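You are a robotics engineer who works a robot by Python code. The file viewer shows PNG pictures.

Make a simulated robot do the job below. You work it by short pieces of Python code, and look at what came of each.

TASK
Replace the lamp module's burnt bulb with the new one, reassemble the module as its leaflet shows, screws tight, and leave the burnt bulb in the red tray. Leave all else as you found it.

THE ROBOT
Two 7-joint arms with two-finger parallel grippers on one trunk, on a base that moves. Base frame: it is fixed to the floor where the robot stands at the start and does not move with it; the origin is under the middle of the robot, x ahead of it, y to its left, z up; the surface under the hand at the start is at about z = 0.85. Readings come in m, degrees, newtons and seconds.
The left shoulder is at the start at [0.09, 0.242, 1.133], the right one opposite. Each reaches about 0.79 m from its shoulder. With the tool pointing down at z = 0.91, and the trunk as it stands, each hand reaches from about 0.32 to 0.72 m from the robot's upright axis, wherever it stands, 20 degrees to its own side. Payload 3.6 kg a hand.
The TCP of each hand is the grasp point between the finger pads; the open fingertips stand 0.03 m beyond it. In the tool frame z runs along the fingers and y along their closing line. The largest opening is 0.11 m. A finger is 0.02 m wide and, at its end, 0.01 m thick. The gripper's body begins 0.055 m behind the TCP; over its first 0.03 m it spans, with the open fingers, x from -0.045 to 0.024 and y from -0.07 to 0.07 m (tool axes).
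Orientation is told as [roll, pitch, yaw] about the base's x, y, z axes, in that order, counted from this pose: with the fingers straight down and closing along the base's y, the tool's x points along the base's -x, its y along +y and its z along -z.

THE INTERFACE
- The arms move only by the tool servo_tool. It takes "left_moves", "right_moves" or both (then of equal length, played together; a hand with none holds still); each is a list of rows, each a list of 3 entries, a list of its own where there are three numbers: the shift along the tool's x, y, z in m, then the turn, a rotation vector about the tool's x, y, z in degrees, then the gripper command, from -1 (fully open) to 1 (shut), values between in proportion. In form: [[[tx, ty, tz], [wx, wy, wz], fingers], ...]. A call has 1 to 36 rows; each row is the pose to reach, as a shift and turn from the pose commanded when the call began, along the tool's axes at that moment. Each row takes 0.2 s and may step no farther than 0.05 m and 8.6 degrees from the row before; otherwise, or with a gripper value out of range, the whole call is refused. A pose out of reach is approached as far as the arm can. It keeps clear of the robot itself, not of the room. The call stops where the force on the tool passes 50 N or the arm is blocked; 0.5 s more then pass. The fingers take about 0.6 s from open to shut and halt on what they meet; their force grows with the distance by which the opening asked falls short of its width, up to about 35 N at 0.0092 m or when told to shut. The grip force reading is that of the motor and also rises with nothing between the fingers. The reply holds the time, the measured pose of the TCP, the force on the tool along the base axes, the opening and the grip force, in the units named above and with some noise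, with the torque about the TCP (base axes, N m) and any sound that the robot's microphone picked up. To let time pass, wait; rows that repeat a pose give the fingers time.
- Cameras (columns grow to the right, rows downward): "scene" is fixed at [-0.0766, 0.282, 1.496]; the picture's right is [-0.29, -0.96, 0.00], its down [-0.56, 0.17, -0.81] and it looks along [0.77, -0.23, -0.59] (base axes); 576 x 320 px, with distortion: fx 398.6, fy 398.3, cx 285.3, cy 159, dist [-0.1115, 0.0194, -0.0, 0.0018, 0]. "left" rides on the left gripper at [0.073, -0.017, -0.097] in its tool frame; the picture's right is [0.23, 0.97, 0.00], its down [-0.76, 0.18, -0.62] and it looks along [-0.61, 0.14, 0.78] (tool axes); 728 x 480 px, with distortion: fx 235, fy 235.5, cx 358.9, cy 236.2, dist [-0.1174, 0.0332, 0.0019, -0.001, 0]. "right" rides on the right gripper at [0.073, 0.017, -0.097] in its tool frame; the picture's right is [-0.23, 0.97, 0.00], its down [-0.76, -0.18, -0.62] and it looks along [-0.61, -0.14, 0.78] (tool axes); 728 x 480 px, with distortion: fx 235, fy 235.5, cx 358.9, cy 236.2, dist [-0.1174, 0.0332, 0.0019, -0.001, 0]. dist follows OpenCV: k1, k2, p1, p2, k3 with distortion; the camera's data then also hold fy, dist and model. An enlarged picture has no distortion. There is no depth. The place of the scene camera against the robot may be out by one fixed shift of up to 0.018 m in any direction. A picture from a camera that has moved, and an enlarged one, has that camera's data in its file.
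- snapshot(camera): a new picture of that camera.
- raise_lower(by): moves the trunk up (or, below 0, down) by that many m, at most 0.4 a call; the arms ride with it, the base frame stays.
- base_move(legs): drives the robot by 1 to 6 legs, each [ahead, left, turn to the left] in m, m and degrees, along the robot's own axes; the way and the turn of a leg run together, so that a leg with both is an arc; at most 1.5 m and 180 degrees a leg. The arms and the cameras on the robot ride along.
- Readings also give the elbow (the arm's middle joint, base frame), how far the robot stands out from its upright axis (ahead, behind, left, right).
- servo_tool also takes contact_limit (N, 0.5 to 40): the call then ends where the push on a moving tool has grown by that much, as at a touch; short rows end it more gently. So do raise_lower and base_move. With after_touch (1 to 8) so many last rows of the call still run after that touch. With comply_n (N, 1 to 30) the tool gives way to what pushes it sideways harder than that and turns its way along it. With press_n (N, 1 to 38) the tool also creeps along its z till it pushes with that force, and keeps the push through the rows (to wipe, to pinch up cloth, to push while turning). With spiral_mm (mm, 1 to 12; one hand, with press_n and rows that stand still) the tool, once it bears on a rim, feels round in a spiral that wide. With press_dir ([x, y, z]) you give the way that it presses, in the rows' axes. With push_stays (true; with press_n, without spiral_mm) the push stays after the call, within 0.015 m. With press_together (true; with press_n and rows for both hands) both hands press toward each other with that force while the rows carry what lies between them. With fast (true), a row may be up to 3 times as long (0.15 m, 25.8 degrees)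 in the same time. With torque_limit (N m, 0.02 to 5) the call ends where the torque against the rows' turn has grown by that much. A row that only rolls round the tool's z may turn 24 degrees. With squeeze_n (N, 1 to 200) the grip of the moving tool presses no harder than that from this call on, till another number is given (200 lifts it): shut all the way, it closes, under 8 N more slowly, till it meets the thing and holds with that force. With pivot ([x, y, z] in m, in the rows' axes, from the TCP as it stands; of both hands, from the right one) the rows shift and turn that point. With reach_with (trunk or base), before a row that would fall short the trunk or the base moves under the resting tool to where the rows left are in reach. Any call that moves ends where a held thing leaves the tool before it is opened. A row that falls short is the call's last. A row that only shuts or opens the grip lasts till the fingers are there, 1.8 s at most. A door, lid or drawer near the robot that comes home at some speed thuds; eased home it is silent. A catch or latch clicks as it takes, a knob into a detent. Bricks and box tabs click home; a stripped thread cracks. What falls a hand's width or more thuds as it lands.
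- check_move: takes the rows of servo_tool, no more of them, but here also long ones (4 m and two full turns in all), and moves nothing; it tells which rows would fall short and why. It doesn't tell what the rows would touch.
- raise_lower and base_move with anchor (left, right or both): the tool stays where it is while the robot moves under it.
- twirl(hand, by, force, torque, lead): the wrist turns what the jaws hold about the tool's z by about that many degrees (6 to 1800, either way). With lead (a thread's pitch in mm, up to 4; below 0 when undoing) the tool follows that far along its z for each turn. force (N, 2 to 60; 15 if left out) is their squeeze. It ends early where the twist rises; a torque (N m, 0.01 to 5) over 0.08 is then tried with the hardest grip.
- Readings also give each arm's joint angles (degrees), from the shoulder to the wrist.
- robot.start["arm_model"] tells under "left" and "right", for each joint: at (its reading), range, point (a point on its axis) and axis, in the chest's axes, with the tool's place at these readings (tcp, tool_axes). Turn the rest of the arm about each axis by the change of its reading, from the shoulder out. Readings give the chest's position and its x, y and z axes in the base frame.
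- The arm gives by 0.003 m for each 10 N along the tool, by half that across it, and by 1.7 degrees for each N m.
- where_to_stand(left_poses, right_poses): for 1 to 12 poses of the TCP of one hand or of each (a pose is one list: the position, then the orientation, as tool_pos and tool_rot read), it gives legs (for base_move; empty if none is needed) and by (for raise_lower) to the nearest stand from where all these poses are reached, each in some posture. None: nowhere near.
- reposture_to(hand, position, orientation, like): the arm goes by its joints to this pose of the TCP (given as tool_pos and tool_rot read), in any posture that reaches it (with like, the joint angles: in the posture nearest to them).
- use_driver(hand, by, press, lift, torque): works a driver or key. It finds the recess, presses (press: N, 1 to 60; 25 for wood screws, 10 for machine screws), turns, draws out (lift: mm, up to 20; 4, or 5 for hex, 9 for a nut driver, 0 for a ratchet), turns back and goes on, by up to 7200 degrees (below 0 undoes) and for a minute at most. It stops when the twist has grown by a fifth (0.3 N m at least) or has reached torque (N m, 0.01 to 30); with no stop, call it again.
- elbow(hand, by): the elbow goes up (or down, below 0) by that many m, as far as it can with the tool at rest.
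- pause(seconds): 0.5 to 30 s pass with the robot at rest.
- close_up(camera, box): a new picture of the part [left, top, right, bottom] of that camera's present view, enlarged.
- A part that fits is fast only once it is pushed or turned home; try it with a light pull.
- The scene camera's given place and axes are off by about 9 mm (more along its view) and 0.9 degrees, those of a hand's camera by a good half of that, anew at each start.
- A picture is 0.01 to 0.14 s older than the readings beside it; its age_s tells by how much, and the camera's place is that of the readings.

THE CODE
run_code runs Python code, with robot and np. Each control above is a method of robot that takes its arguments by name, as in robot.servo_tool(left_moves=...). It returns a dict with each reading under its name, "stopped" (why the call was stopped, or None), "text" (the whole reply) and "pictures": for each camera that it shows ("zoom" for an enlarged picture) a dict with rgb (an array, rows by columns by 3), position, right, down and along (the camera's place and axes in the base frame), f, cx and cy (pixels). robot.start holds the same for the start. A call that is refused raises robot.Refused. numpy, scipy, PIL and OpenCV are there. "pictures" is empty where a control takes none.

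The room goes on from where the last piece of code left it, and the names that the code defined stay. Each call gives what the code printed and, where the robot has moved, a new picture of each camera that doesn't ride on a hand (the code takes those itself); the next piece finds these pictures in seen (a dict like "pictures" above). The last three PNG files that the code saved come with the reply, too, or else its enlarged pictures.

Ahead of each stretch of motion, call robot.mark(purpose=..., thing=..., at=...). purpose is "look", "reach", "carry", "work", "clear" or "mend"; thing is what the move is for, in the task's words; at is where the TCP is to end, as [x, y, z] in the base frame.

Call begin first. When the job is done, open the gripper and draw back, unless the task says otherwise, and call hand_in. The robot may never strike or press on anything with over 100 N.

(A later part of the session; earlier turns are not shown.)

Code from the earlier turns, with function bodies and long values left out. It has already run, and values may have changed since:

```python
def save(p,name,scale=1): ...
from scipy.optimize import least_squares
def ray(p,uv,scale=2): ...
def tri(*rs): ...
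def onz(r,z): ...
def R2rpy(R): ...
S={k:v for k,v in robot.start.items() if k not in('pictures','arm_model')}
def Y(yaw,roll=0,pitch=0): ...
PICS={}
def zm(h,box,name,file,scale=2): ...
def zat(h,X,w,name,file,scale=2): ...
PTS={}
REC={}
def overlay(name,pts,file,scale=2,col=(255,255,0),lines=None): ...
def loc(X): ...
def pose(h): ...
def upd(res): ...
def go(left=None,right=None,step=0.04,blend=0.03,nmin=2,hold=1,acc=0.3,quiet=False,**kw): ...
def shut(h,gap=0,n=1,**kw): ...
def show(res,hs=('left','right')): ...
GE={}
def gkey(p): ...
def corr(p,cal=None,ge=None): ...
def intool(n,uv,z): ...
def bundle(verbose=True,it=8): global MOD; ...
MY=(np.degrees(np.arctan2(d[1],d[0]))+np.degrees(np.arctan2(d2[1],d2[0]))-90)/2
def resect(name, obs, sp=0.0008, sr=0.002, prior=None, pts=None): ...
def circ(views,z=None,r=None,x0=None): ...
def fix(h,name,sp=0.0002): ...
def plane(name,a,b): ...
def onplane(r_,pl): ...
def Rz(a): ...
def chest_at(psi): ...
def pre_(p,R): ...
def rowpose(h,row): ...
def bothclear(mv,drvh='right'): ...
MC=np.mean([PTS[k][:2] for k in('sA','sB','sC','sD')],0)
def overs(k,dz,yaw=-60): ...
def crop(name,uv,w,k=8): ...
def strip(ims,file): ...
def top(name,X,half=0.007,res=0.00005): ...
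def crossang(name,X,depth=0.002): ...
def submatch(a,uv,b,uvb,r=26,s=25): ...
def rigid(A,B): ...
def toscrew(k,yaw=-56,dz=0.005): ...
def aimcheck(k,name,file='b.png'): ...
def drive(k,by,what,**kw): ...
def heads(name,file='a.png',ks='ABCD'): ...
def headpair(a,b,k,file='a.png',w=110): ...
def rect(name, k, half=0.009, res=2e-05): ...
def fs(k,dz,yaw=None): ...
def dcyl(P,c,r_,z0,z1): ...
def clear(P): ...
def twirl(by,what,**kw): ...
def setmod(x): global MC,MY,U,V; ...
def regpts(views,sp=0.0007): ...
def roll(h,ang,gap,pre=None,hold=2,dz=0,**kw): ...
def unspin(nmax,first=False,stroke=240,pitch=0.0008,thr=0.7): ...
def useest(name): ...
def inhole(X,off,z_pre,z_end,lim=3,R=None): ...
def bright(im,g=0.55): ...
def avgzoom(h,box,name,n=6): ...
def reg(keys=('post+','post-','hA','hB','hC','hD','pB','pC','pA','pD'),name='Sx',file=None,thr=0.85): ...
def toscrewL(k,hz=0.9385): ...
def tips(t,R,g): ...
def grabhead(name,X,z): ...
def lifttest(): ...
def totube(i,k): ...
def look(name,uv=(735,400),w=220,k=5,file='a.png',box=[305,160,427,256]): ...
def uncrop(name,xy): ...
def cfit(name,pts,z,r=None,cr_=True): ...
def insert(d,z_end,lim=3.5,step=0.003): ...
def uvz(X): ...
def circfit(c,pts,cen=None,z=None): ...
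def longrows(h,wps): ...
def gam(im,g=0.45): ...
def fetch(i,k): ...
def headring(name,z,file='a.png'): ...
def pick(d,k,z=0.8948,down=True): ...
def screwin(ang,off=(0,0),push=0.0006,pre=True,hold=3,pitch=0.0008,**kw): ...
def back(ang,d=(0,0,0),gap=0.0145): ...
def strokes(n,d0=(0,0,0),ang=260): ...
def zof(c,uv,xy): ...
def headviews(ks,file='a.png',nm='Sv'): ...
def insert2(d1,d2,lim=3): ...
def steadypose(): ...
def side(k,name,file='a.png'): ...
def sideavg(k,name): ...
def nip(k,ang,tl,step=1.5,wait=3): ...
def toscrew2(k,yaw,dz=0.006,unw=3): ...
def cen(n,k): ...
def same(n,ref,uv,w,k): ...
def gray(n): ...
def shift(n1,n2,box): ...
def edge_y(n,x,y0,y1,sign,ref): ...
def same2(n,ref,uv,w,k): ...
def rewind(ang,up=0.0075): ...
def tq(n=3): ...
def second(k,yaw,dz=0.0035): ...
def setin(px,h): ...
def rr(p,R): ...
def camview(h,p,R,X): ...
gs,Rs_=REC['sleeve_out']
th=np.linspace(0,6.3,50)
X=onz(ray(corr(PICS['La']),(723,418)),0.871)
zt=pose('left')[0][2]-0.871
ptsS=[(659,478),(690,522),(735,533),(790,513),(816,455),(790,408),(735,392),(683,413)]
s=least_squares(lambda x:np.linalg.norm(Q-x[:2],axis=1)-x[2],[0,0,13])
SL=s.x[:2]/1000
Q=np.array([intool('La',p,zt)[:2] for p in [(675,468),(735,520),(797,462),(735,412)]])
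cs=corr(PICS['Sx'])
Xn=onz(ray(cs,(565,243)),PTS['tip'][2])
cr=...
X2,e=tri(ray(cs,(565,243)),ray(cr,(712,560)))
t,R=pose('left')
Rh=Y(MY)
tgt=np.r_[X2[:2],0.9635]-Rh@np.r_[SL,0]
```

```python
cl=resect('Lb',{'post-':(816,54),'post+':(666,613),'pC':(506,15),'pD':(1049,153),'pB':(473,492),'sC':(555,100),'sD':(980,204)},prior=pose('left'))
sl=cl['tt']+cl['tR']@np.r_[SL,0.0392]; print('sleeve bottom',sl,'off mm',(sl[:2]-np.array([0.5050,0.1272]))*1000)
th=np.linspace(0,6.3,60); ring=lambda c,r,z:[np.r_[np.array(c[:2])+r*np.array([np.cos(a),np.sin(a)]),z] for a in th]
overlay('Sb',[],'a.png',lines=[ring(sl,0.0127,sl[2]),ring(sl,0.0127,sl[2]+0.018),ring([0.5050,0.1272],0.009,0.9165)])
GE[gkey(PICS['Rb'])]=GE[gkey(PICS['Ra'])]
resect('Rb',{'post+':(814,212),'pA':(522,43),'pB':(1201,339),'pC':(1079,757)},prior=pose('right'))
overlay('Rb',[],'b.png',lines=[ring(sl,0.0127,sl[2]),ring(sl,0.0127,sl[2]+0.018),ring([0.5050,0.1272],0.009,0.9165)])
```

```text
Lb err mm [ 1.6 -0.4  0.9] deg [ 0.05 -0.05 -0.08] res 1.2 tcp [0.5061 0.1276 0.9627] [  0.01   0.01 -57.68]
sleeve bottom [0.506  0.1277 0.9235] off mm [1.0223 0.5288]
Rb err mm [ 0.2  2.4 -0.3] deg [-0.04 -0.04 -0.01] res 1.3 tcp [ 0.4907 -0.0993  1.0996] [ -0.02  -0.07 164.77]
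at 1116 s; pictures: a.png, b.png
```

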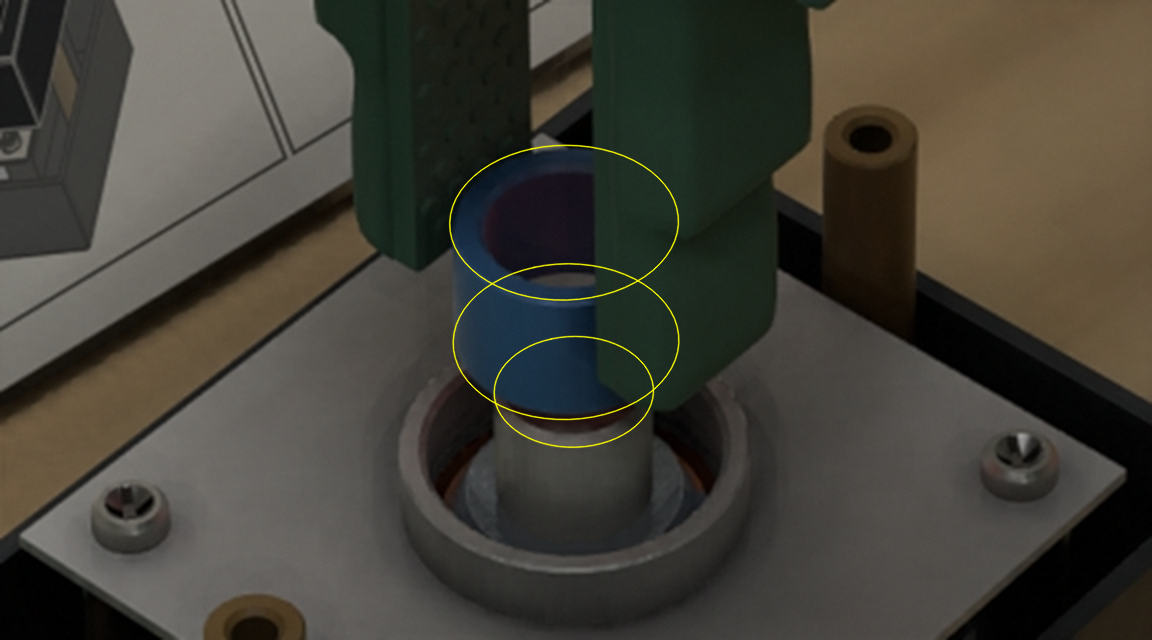

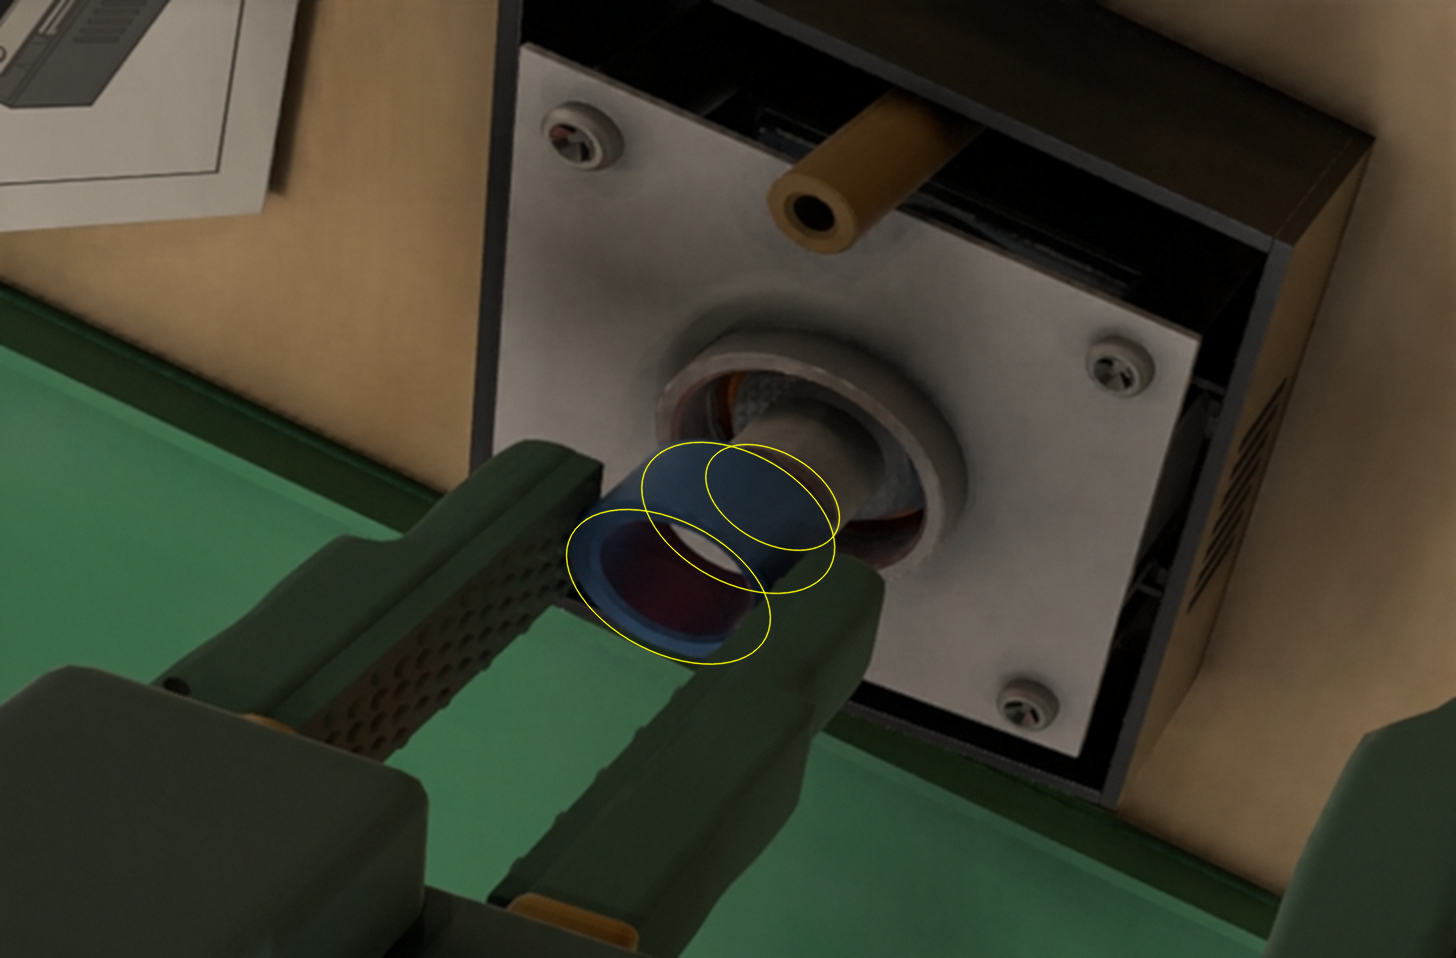

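```python
fix('left','Lb'); t,R=pose('left'); d=np.array([-0.0009,-0.0003,0]); p=cl['tt']+d
go(left=[([*p[:2],0.9605],R),([*p[:2],0.9380],R)],step=0.003,blend=0.001,hold=1,contact_limit=4,acc=0.1)
zm('scene',[255,190,295,225],'Sb','a.png'); save(PICS['S12'],'b.png',2)
zm('left',[182,100,546,340],'Lb','c.png'); useest('Lb')
```

```text
left est [0.506  0.1276 0.9627] [ -0.01   0.01 -57.65] sd [0.19 0.19 0.19]
t 1118.4 stopped: stopped in row 11 (left hand): the force on the tool changed by as much as was asked; the commanded pose now lies on the row's line, as far along as the tool got
left pos [0.5059, 0.127, 0.9406] rot [0.0, 0.0, -57.6] F [-0.1, -0.2, -0.5] T [-0.01, -0.01, 0.02] gap 0.0253 gf 13.5 q [101, 6, -90, 78, 125, -110, 34]
  | stopped in row 11 (left hand): the force on the tool changed by as much as was asked; the commanded pose now lies on the row's line, as far along as the tool got
left est [0.505  0.1273 0.9404] [ -0.05   0.04 -57.53] sd [0.49 0.49 0.49]
at 1118 s; pictures: scene, a.png, b.png, c.png
```

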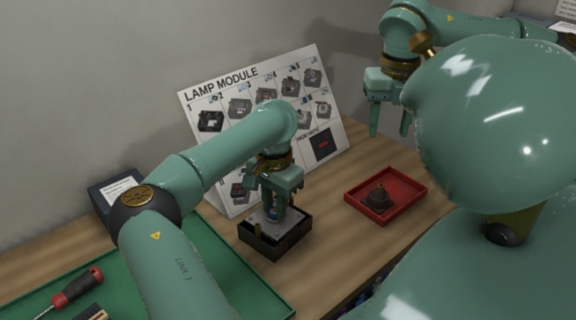

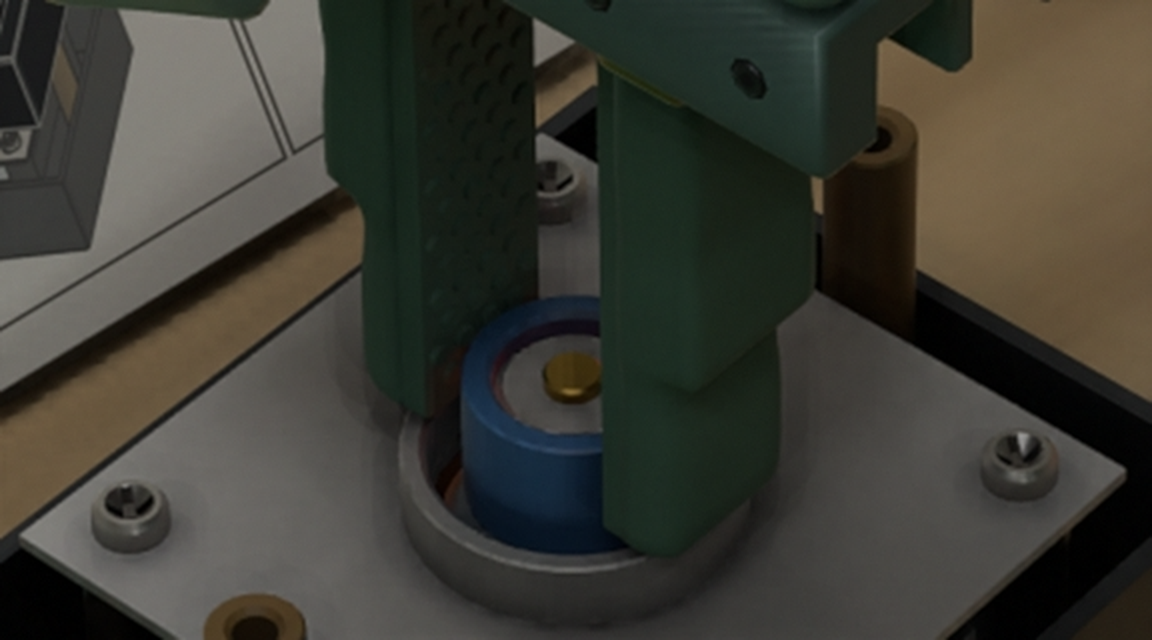

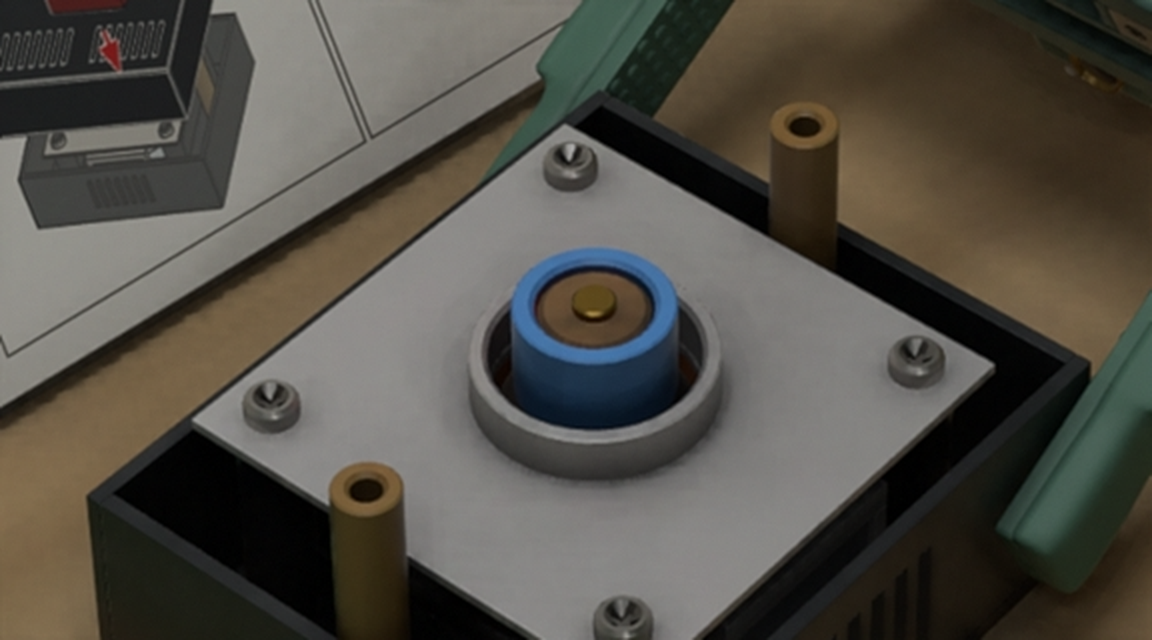

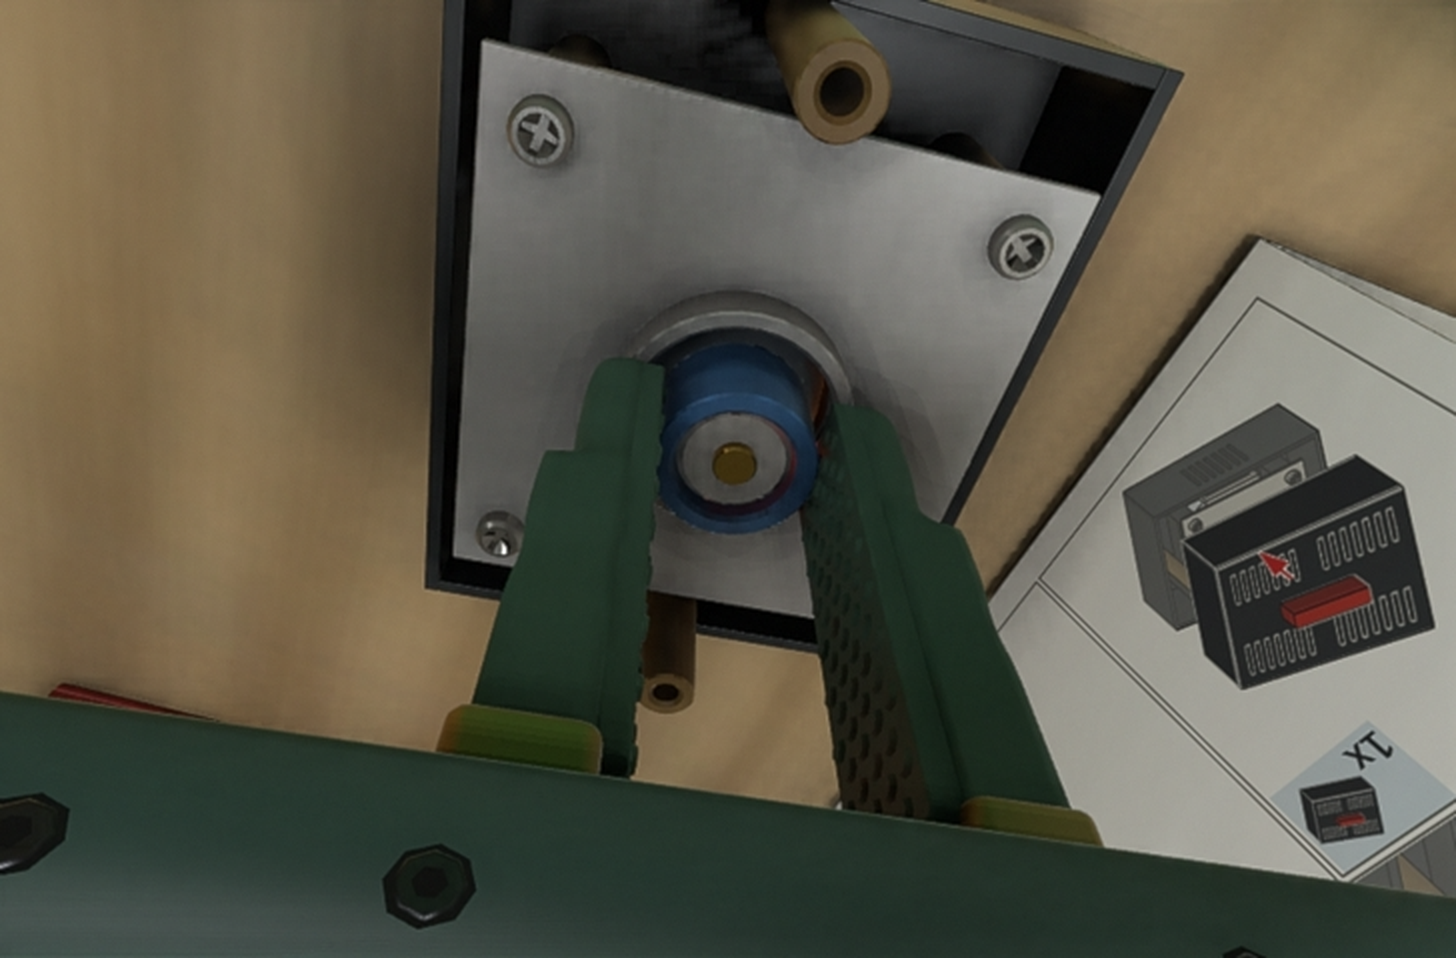

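```python
t,R=pose('left'); gb,Rb_=REC['bar_out']
robot.mark(purpose='clear',thing='blue sleeve',at=(t+[0,0,0.04]).tolist())
shut('left',0.036,quiet=True); print(S['left_finger_gap'])
robot.mark(purpose='reach',thing='contact bar',at=gb.tolist())
go(left=[(t+[0,0,0.055],R),([*gb[:2],1.0],Y(-56.7)),([*gb[:2],0.968],Y(-56.7),0.03)],step=0.04,blend=0.025,hold=2)
zm('left',[182,60,546,300],'La','a.png'); useest('La')
save(PICS['L9'],'b.png',2)
zm('scene',[245,188,305,236],'Sb','c.png')
```

```text
0.0361
t 1123.3 stopped: None
left pos [0.3155, 0.5055, 0.9673] rot [-0.1, -0.4, -56.8] F [0.51, -0.13, 0.22] T [0.0, 0.01, 0.04] gap 0.0308 gf 0.0 q [100, 76, -83, 111, 131, -116, 1]
  innov mm [-0.9  1.3 -0.7] [-0.9  0.3 -0.7] deg [-0.39 -0.14 -0.1 ]
left est [0.3157 0.505  0.967 ] [ -0.09  -0.31 -56.76] sd [0.42 0.4  0.43]
at 1123 s; pictures: scene, a.png, b.png, c.png
```

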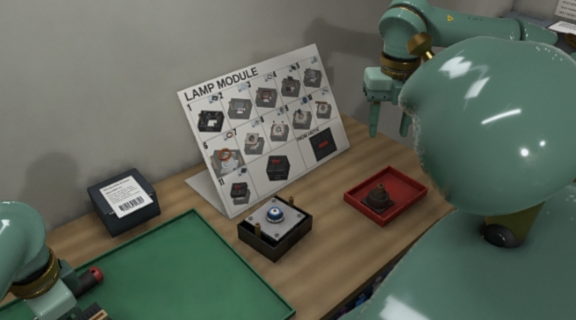

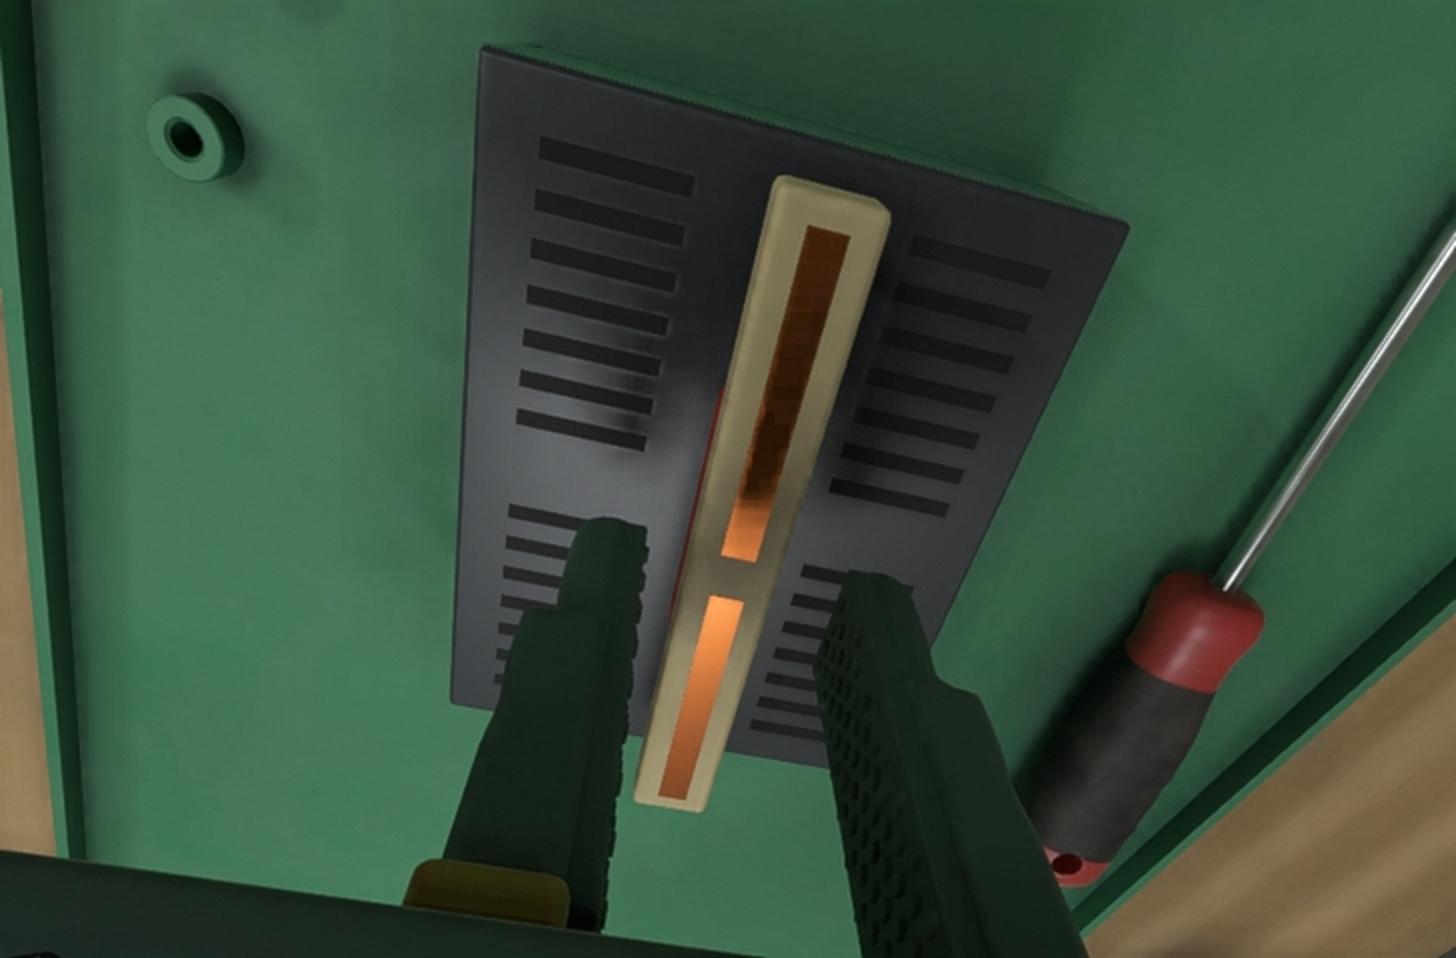

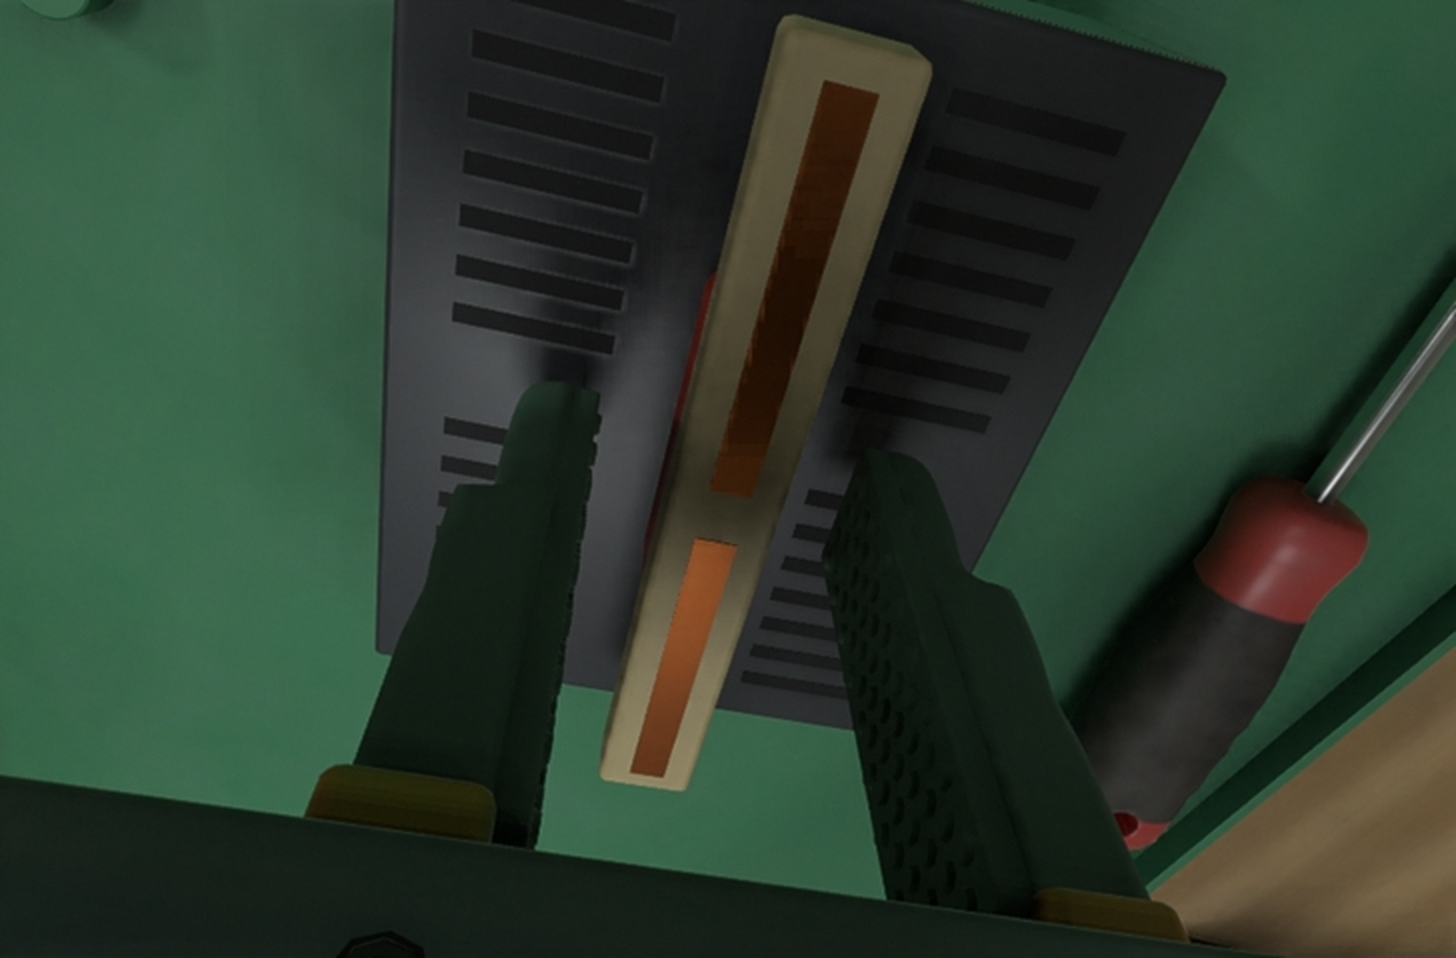

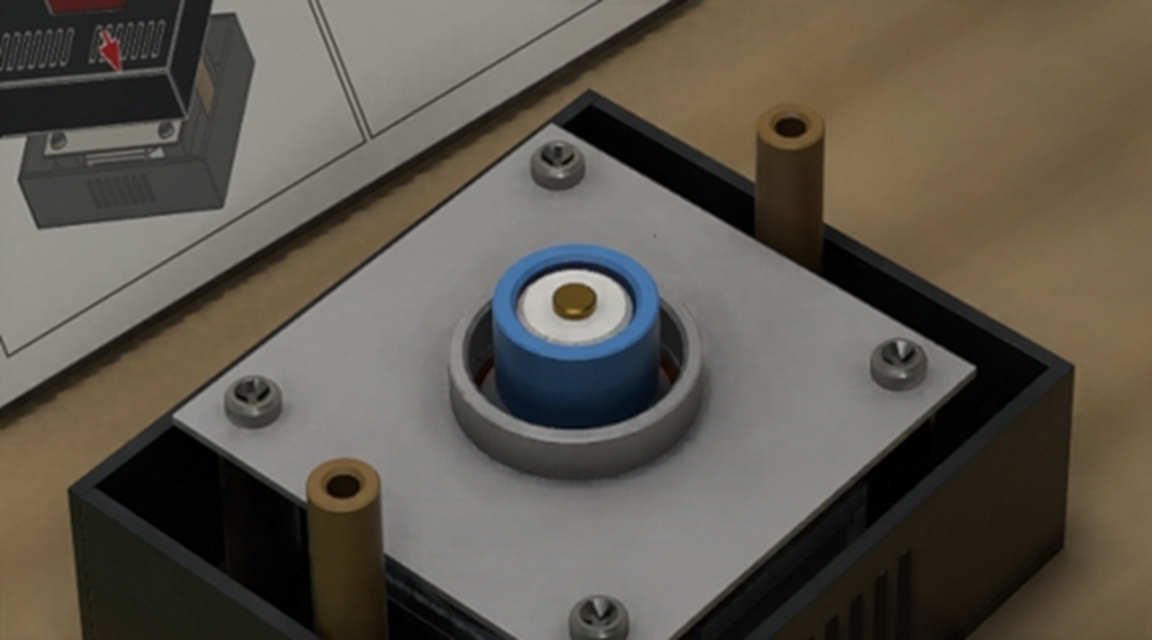

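```python
BP={'La':dict(a1=(808,225),a2=(851,236),b1=(721,555),b2=(755,562),c1=(710,595),c2=(744,602),d1=(658,795),d2=(685,799)),
    'L9':dict(a1=(825,81),a2=(879,95),b1=(710,490),b2=(752,498),c1=(695,538),c2=(737,546),d1=(630,773),d2=(663,778))}
ca=corr(PICS['La']); c9=corr(PICS['L9']); print(c9['tt'],R2rpy(c9['tR']))
for k in BP['La']:
    X,e=tri(ray(ca,BP['La'][k]),ray(c9,BP['L9'][k])); print(k,X.round(4),e)
for z in(0.924,0.926,0.928):
    for n,c in(('La',ca),('L9',c9)):
        P={k:onz(ray(c,v),z) for k,v in BP[n].items()}; a=(P['a1']+P['a2'])/2; d=(P['d1']+P['d2'])/2; m=(P['b1']+P['b2']+P['c1']+P['c2'])/4
        print(z,n,'len',round(np.linalg.norm(a-d)*1000,2),'mid',m.round(4),((a+d)/2).round(4),'yaw',round(np.degrees(np.arctan2(*(d-a)[[1,0]])),2))
save(PICS['L7'],'a.png',2); save(PICS['R10'],'b.png',2); save(PICS['S11'],'c.png',2)
```

```text
[0.3149 0.5045 0.9472] [ -0.0134  -0.4519 -56.7329]
a1 [0.2889 0.5468 0.9018] [np.float64(0.4), np.float64(0.4)]
a2 [0.2948 0.5508 0.9019] [np.float64(0.3), np.float64(0.3)]
b1 [0.3192 0.499  0.9093] [np.float64(0.1), np.float64(0.1)]
b2 [0.325  0.5025 0.9088] [np.float64(0.1), np.float64(0.1)]
c1 [0.3235 0.4917 0.9106] [np.float64(0.0), np.float64(0.0)]
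c2 [0.3296 0.4953 0.9101] [np.float64(0.0), np.float64(0.0)]
d1 [0.3503 0.4496 0.9175] [np.float64(0.0), np.float64(0.0)]
d2 [0.3549 0.4537 0.9182] [np.float64(0.0), np.float64(0.0)]
0.924 La len 111.02 mid [0.3181 0.5024 0.924 ] [0.318  0.5025 0.924 ] yaw -56.63
0.924 L9 len 110.98 mid [0.3171 0.5033 0.924 ] [0.3172 0.5032 0.924 ] yaw -56.54
0.926 La len 109.33 mid [0.3173 0.5031 0.926 ] [0.3172 0.5033 0.926 ] yaw -56.63
0.926 L9 len 108.99 mid [0.3161 0.5041 0.926 ] [0.3161 0.504  0.926 ] yaw -56.54
0.928 La len 107.65 mid [0.3164 0.5039 0.928 ] [0.3163 0.504  0.928 ] yaw -56.63
0.928 L9 len 107.0 mid [0.3151 0.505  0.928 ] [0.3151 0.5049 0.928 ] yaw -56.54
at 1123 s; pictures: a.png, b.png, c.png
```

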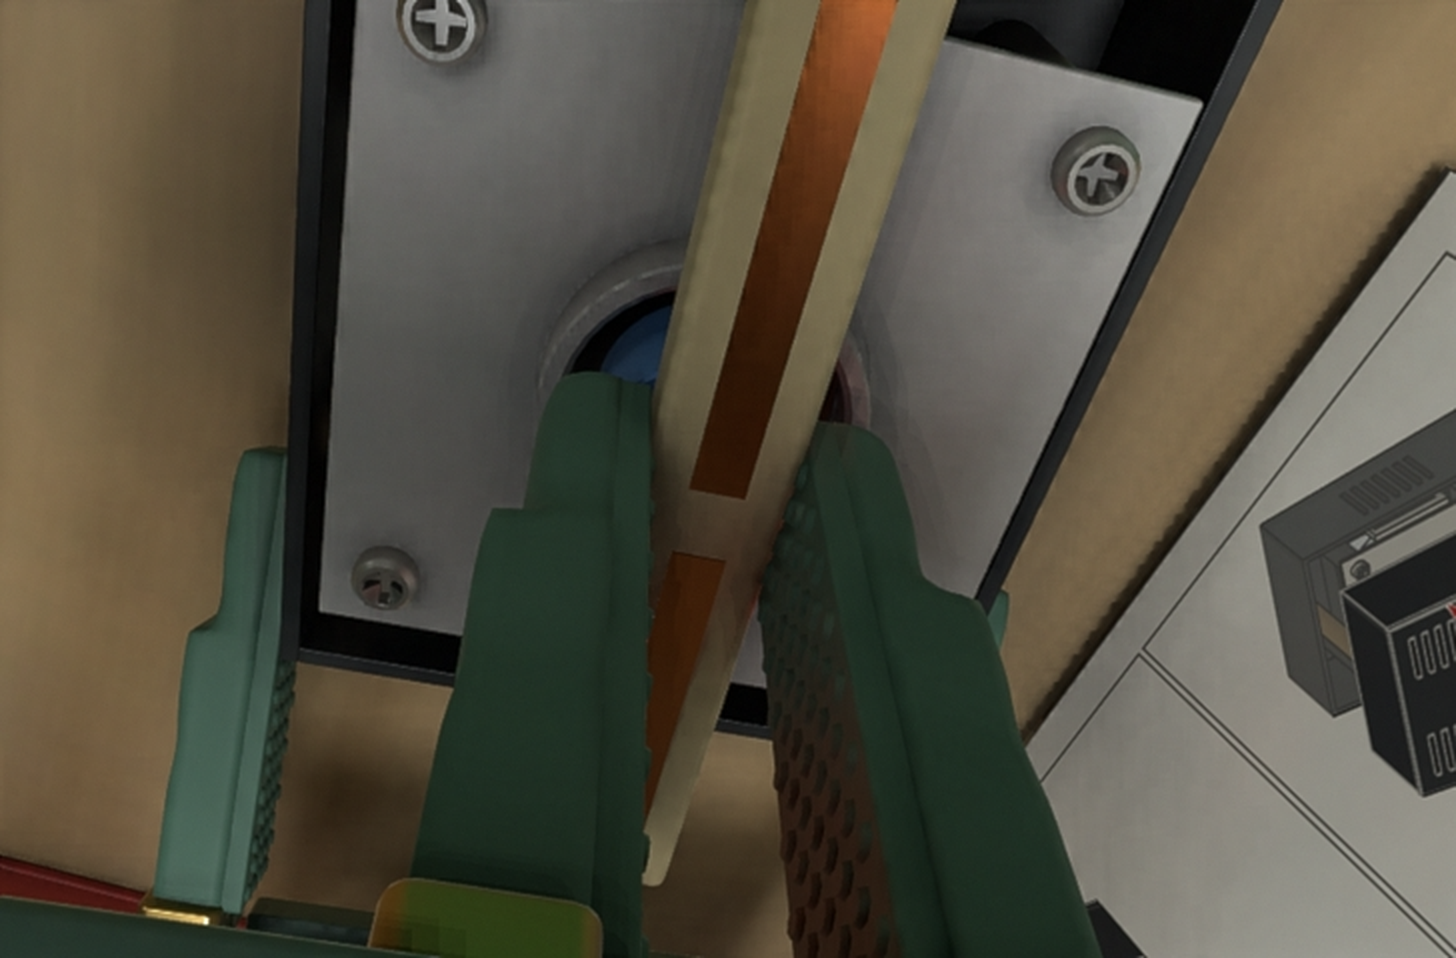

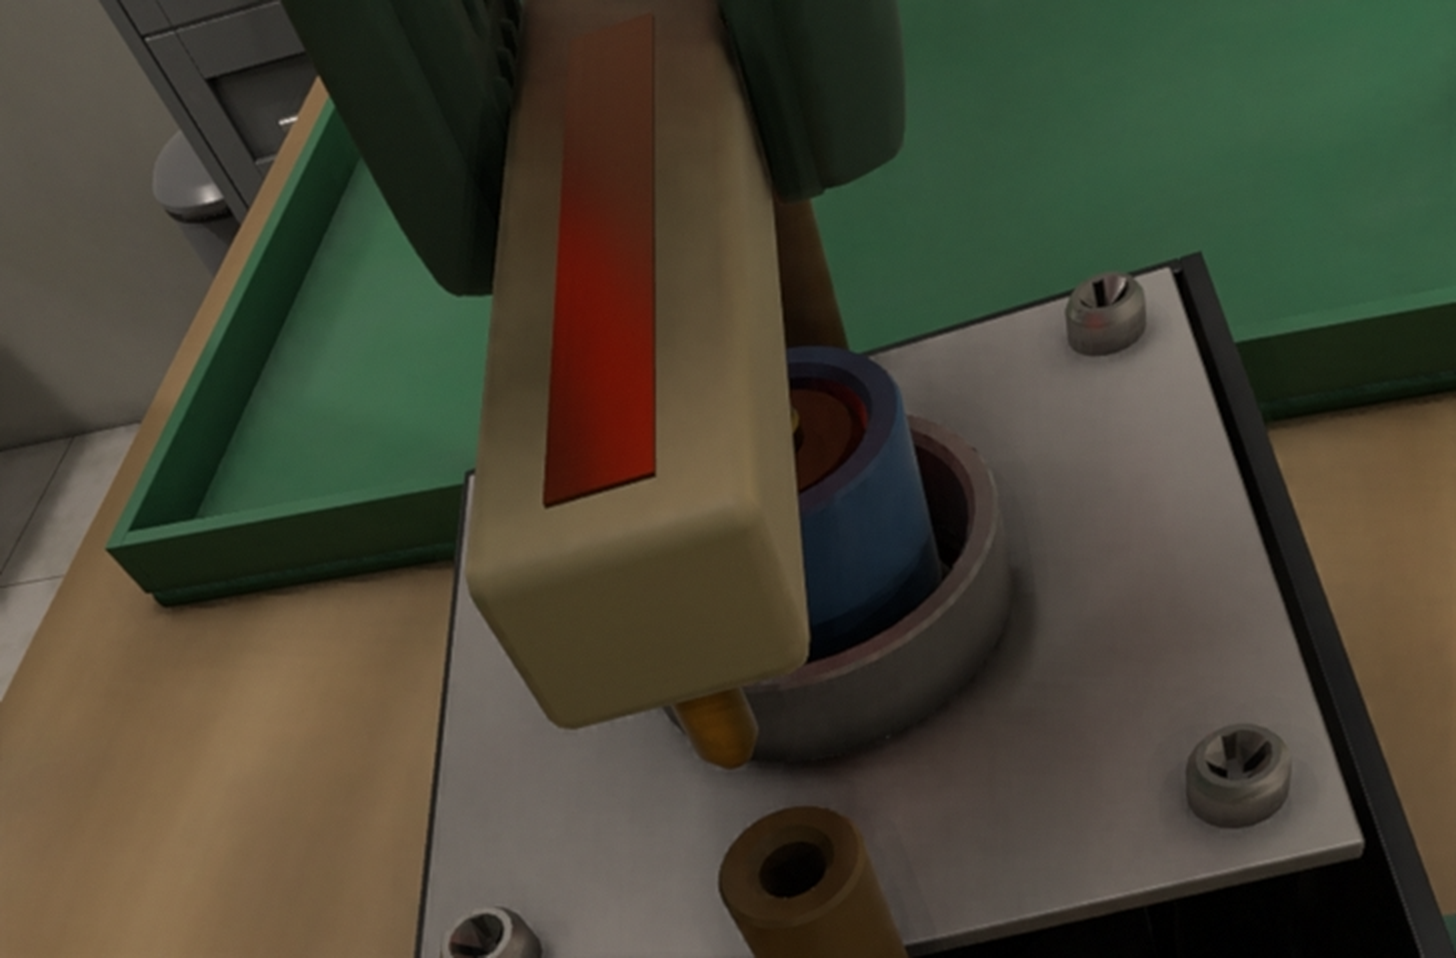

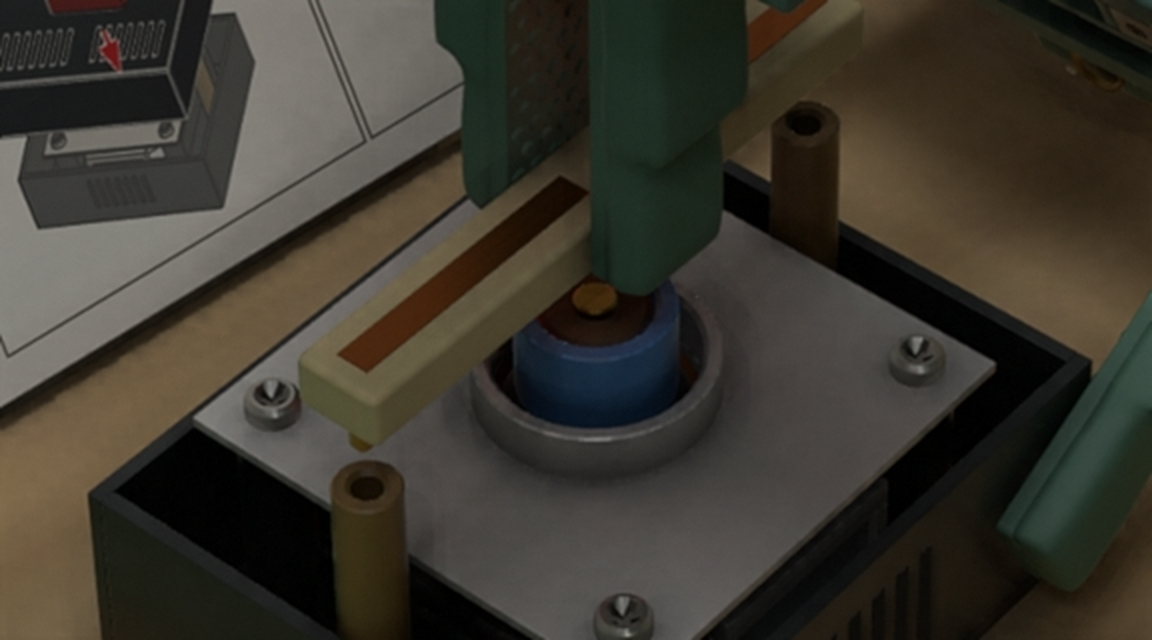

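```python
go(left=[([0.3172,0.5032,0.9483],Y(-56.6),0.023)],step=0.009)
shut('left',0,squeeze_n=25)
REC['bar_pick']=pose('left'); t,R=pose('left')
reg(keys=('post+','post-','hA','hB','hC','hD','pA','pB','pC','pD')); print(MC,MY,PTS['post+'],PTS['post-'])
PM=(PTS['post+']+PTS['post-'])/2; dd=PTS['post+']-PTS['post-']; PY=np.degrees(np.arctan2(dd[1],dd[0])); print(PM,PY,np.linalg.norm(dd))
if 0.0135<S['left_finger_gap']<0.017:
    robot.mark(purpose='carry',thing='contact bar, onto its two posts',at=[*PM[:2],0.952])
    Rh=Y(PY)
    go(left=[(t+[0,0,0.05],R),([*PM[:2],1.0],Rh),([*PM[:2],0.9665],Rh)],step=0.04,blend=0.025,hold=2)
    zm('left',[182,60,546,300],'Lb','a.png'); useest('Lb')
    zat('right',np.r_[MC,0.922],140,'Rb','b.png'); useest('Rb')
    zm('scene',[245,188,305,236],'Sb','c.png')
```

```text
t 1124.2 stopped: None
left pos [0.3172, 0.5024, 0.9492] rot [0.3, 0.1, -56.8] F [-0.1, 0.0, 0.2] T [0.01, 0.01, -0.01] gap 0.023 gf 0.0 q [97, 76, -84, 112, 127, -113, 0]
  innov mm [ 0.  -0.8  0.9] [-1.1 -0.2  1.3] deg [ 0.25 -0.2  -0.2 ]
left est [0.317  0.503  0.9489] [  0.13   0.03 -56.66] sd [0.33 0.32 0.33]
t 1125.1 stopped: None
left pos [0.3171, 0.5026, 0.9491] rot [0.2, 0.1, -56.8] F [-0.14, 0.01, 0.24] T [0.01, 0.02, -0.01] gap 0.015 gf 21.4 q [97, 76, -84, 112, 127, -113, 0]
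left est [0.317  0.503  0.9489] [  0.13   0.03 -56.66] sd [0.33 0.32 0.33]
module shift mm [1.   2.73] turn -0.83 ['post+', 'post-', 'hA', 'hB', 'hC', 'hD', 'pA', 'pB', 'pC', 'pD'] res 0.3
[0.5047 0.1272] -57.70299013014911 [0.5329 0.0828 0.9196] [0.4765 0.1715 0.9197]
[0.5047 0.1271 0.9196] -57.5373213280309 0.10518488854029585
t 1129.1 stopped: None
left pos [0.5056, 0.1267, 0.9626] rot [0.0, 0.4, -57.3] F [0.81, -0.08, -0.25] T [-0.01, 0.01, 0.02] gap 0.015 gf 22.4 q [105, 6, -90, 78, 129, -111, 35]
  innov mm [ 0.9 -0.4 -3.9] [-0.4 -2.5 -0.1] deg [0.34 0.22 0.24]
left est [0.5051 0.1263 0.9644] [ -0.     0.3  -57.36] sd [0.4  0.38 0.4 ]
at 1129 s; pictures: scene, a.png, b.png, c.png
```

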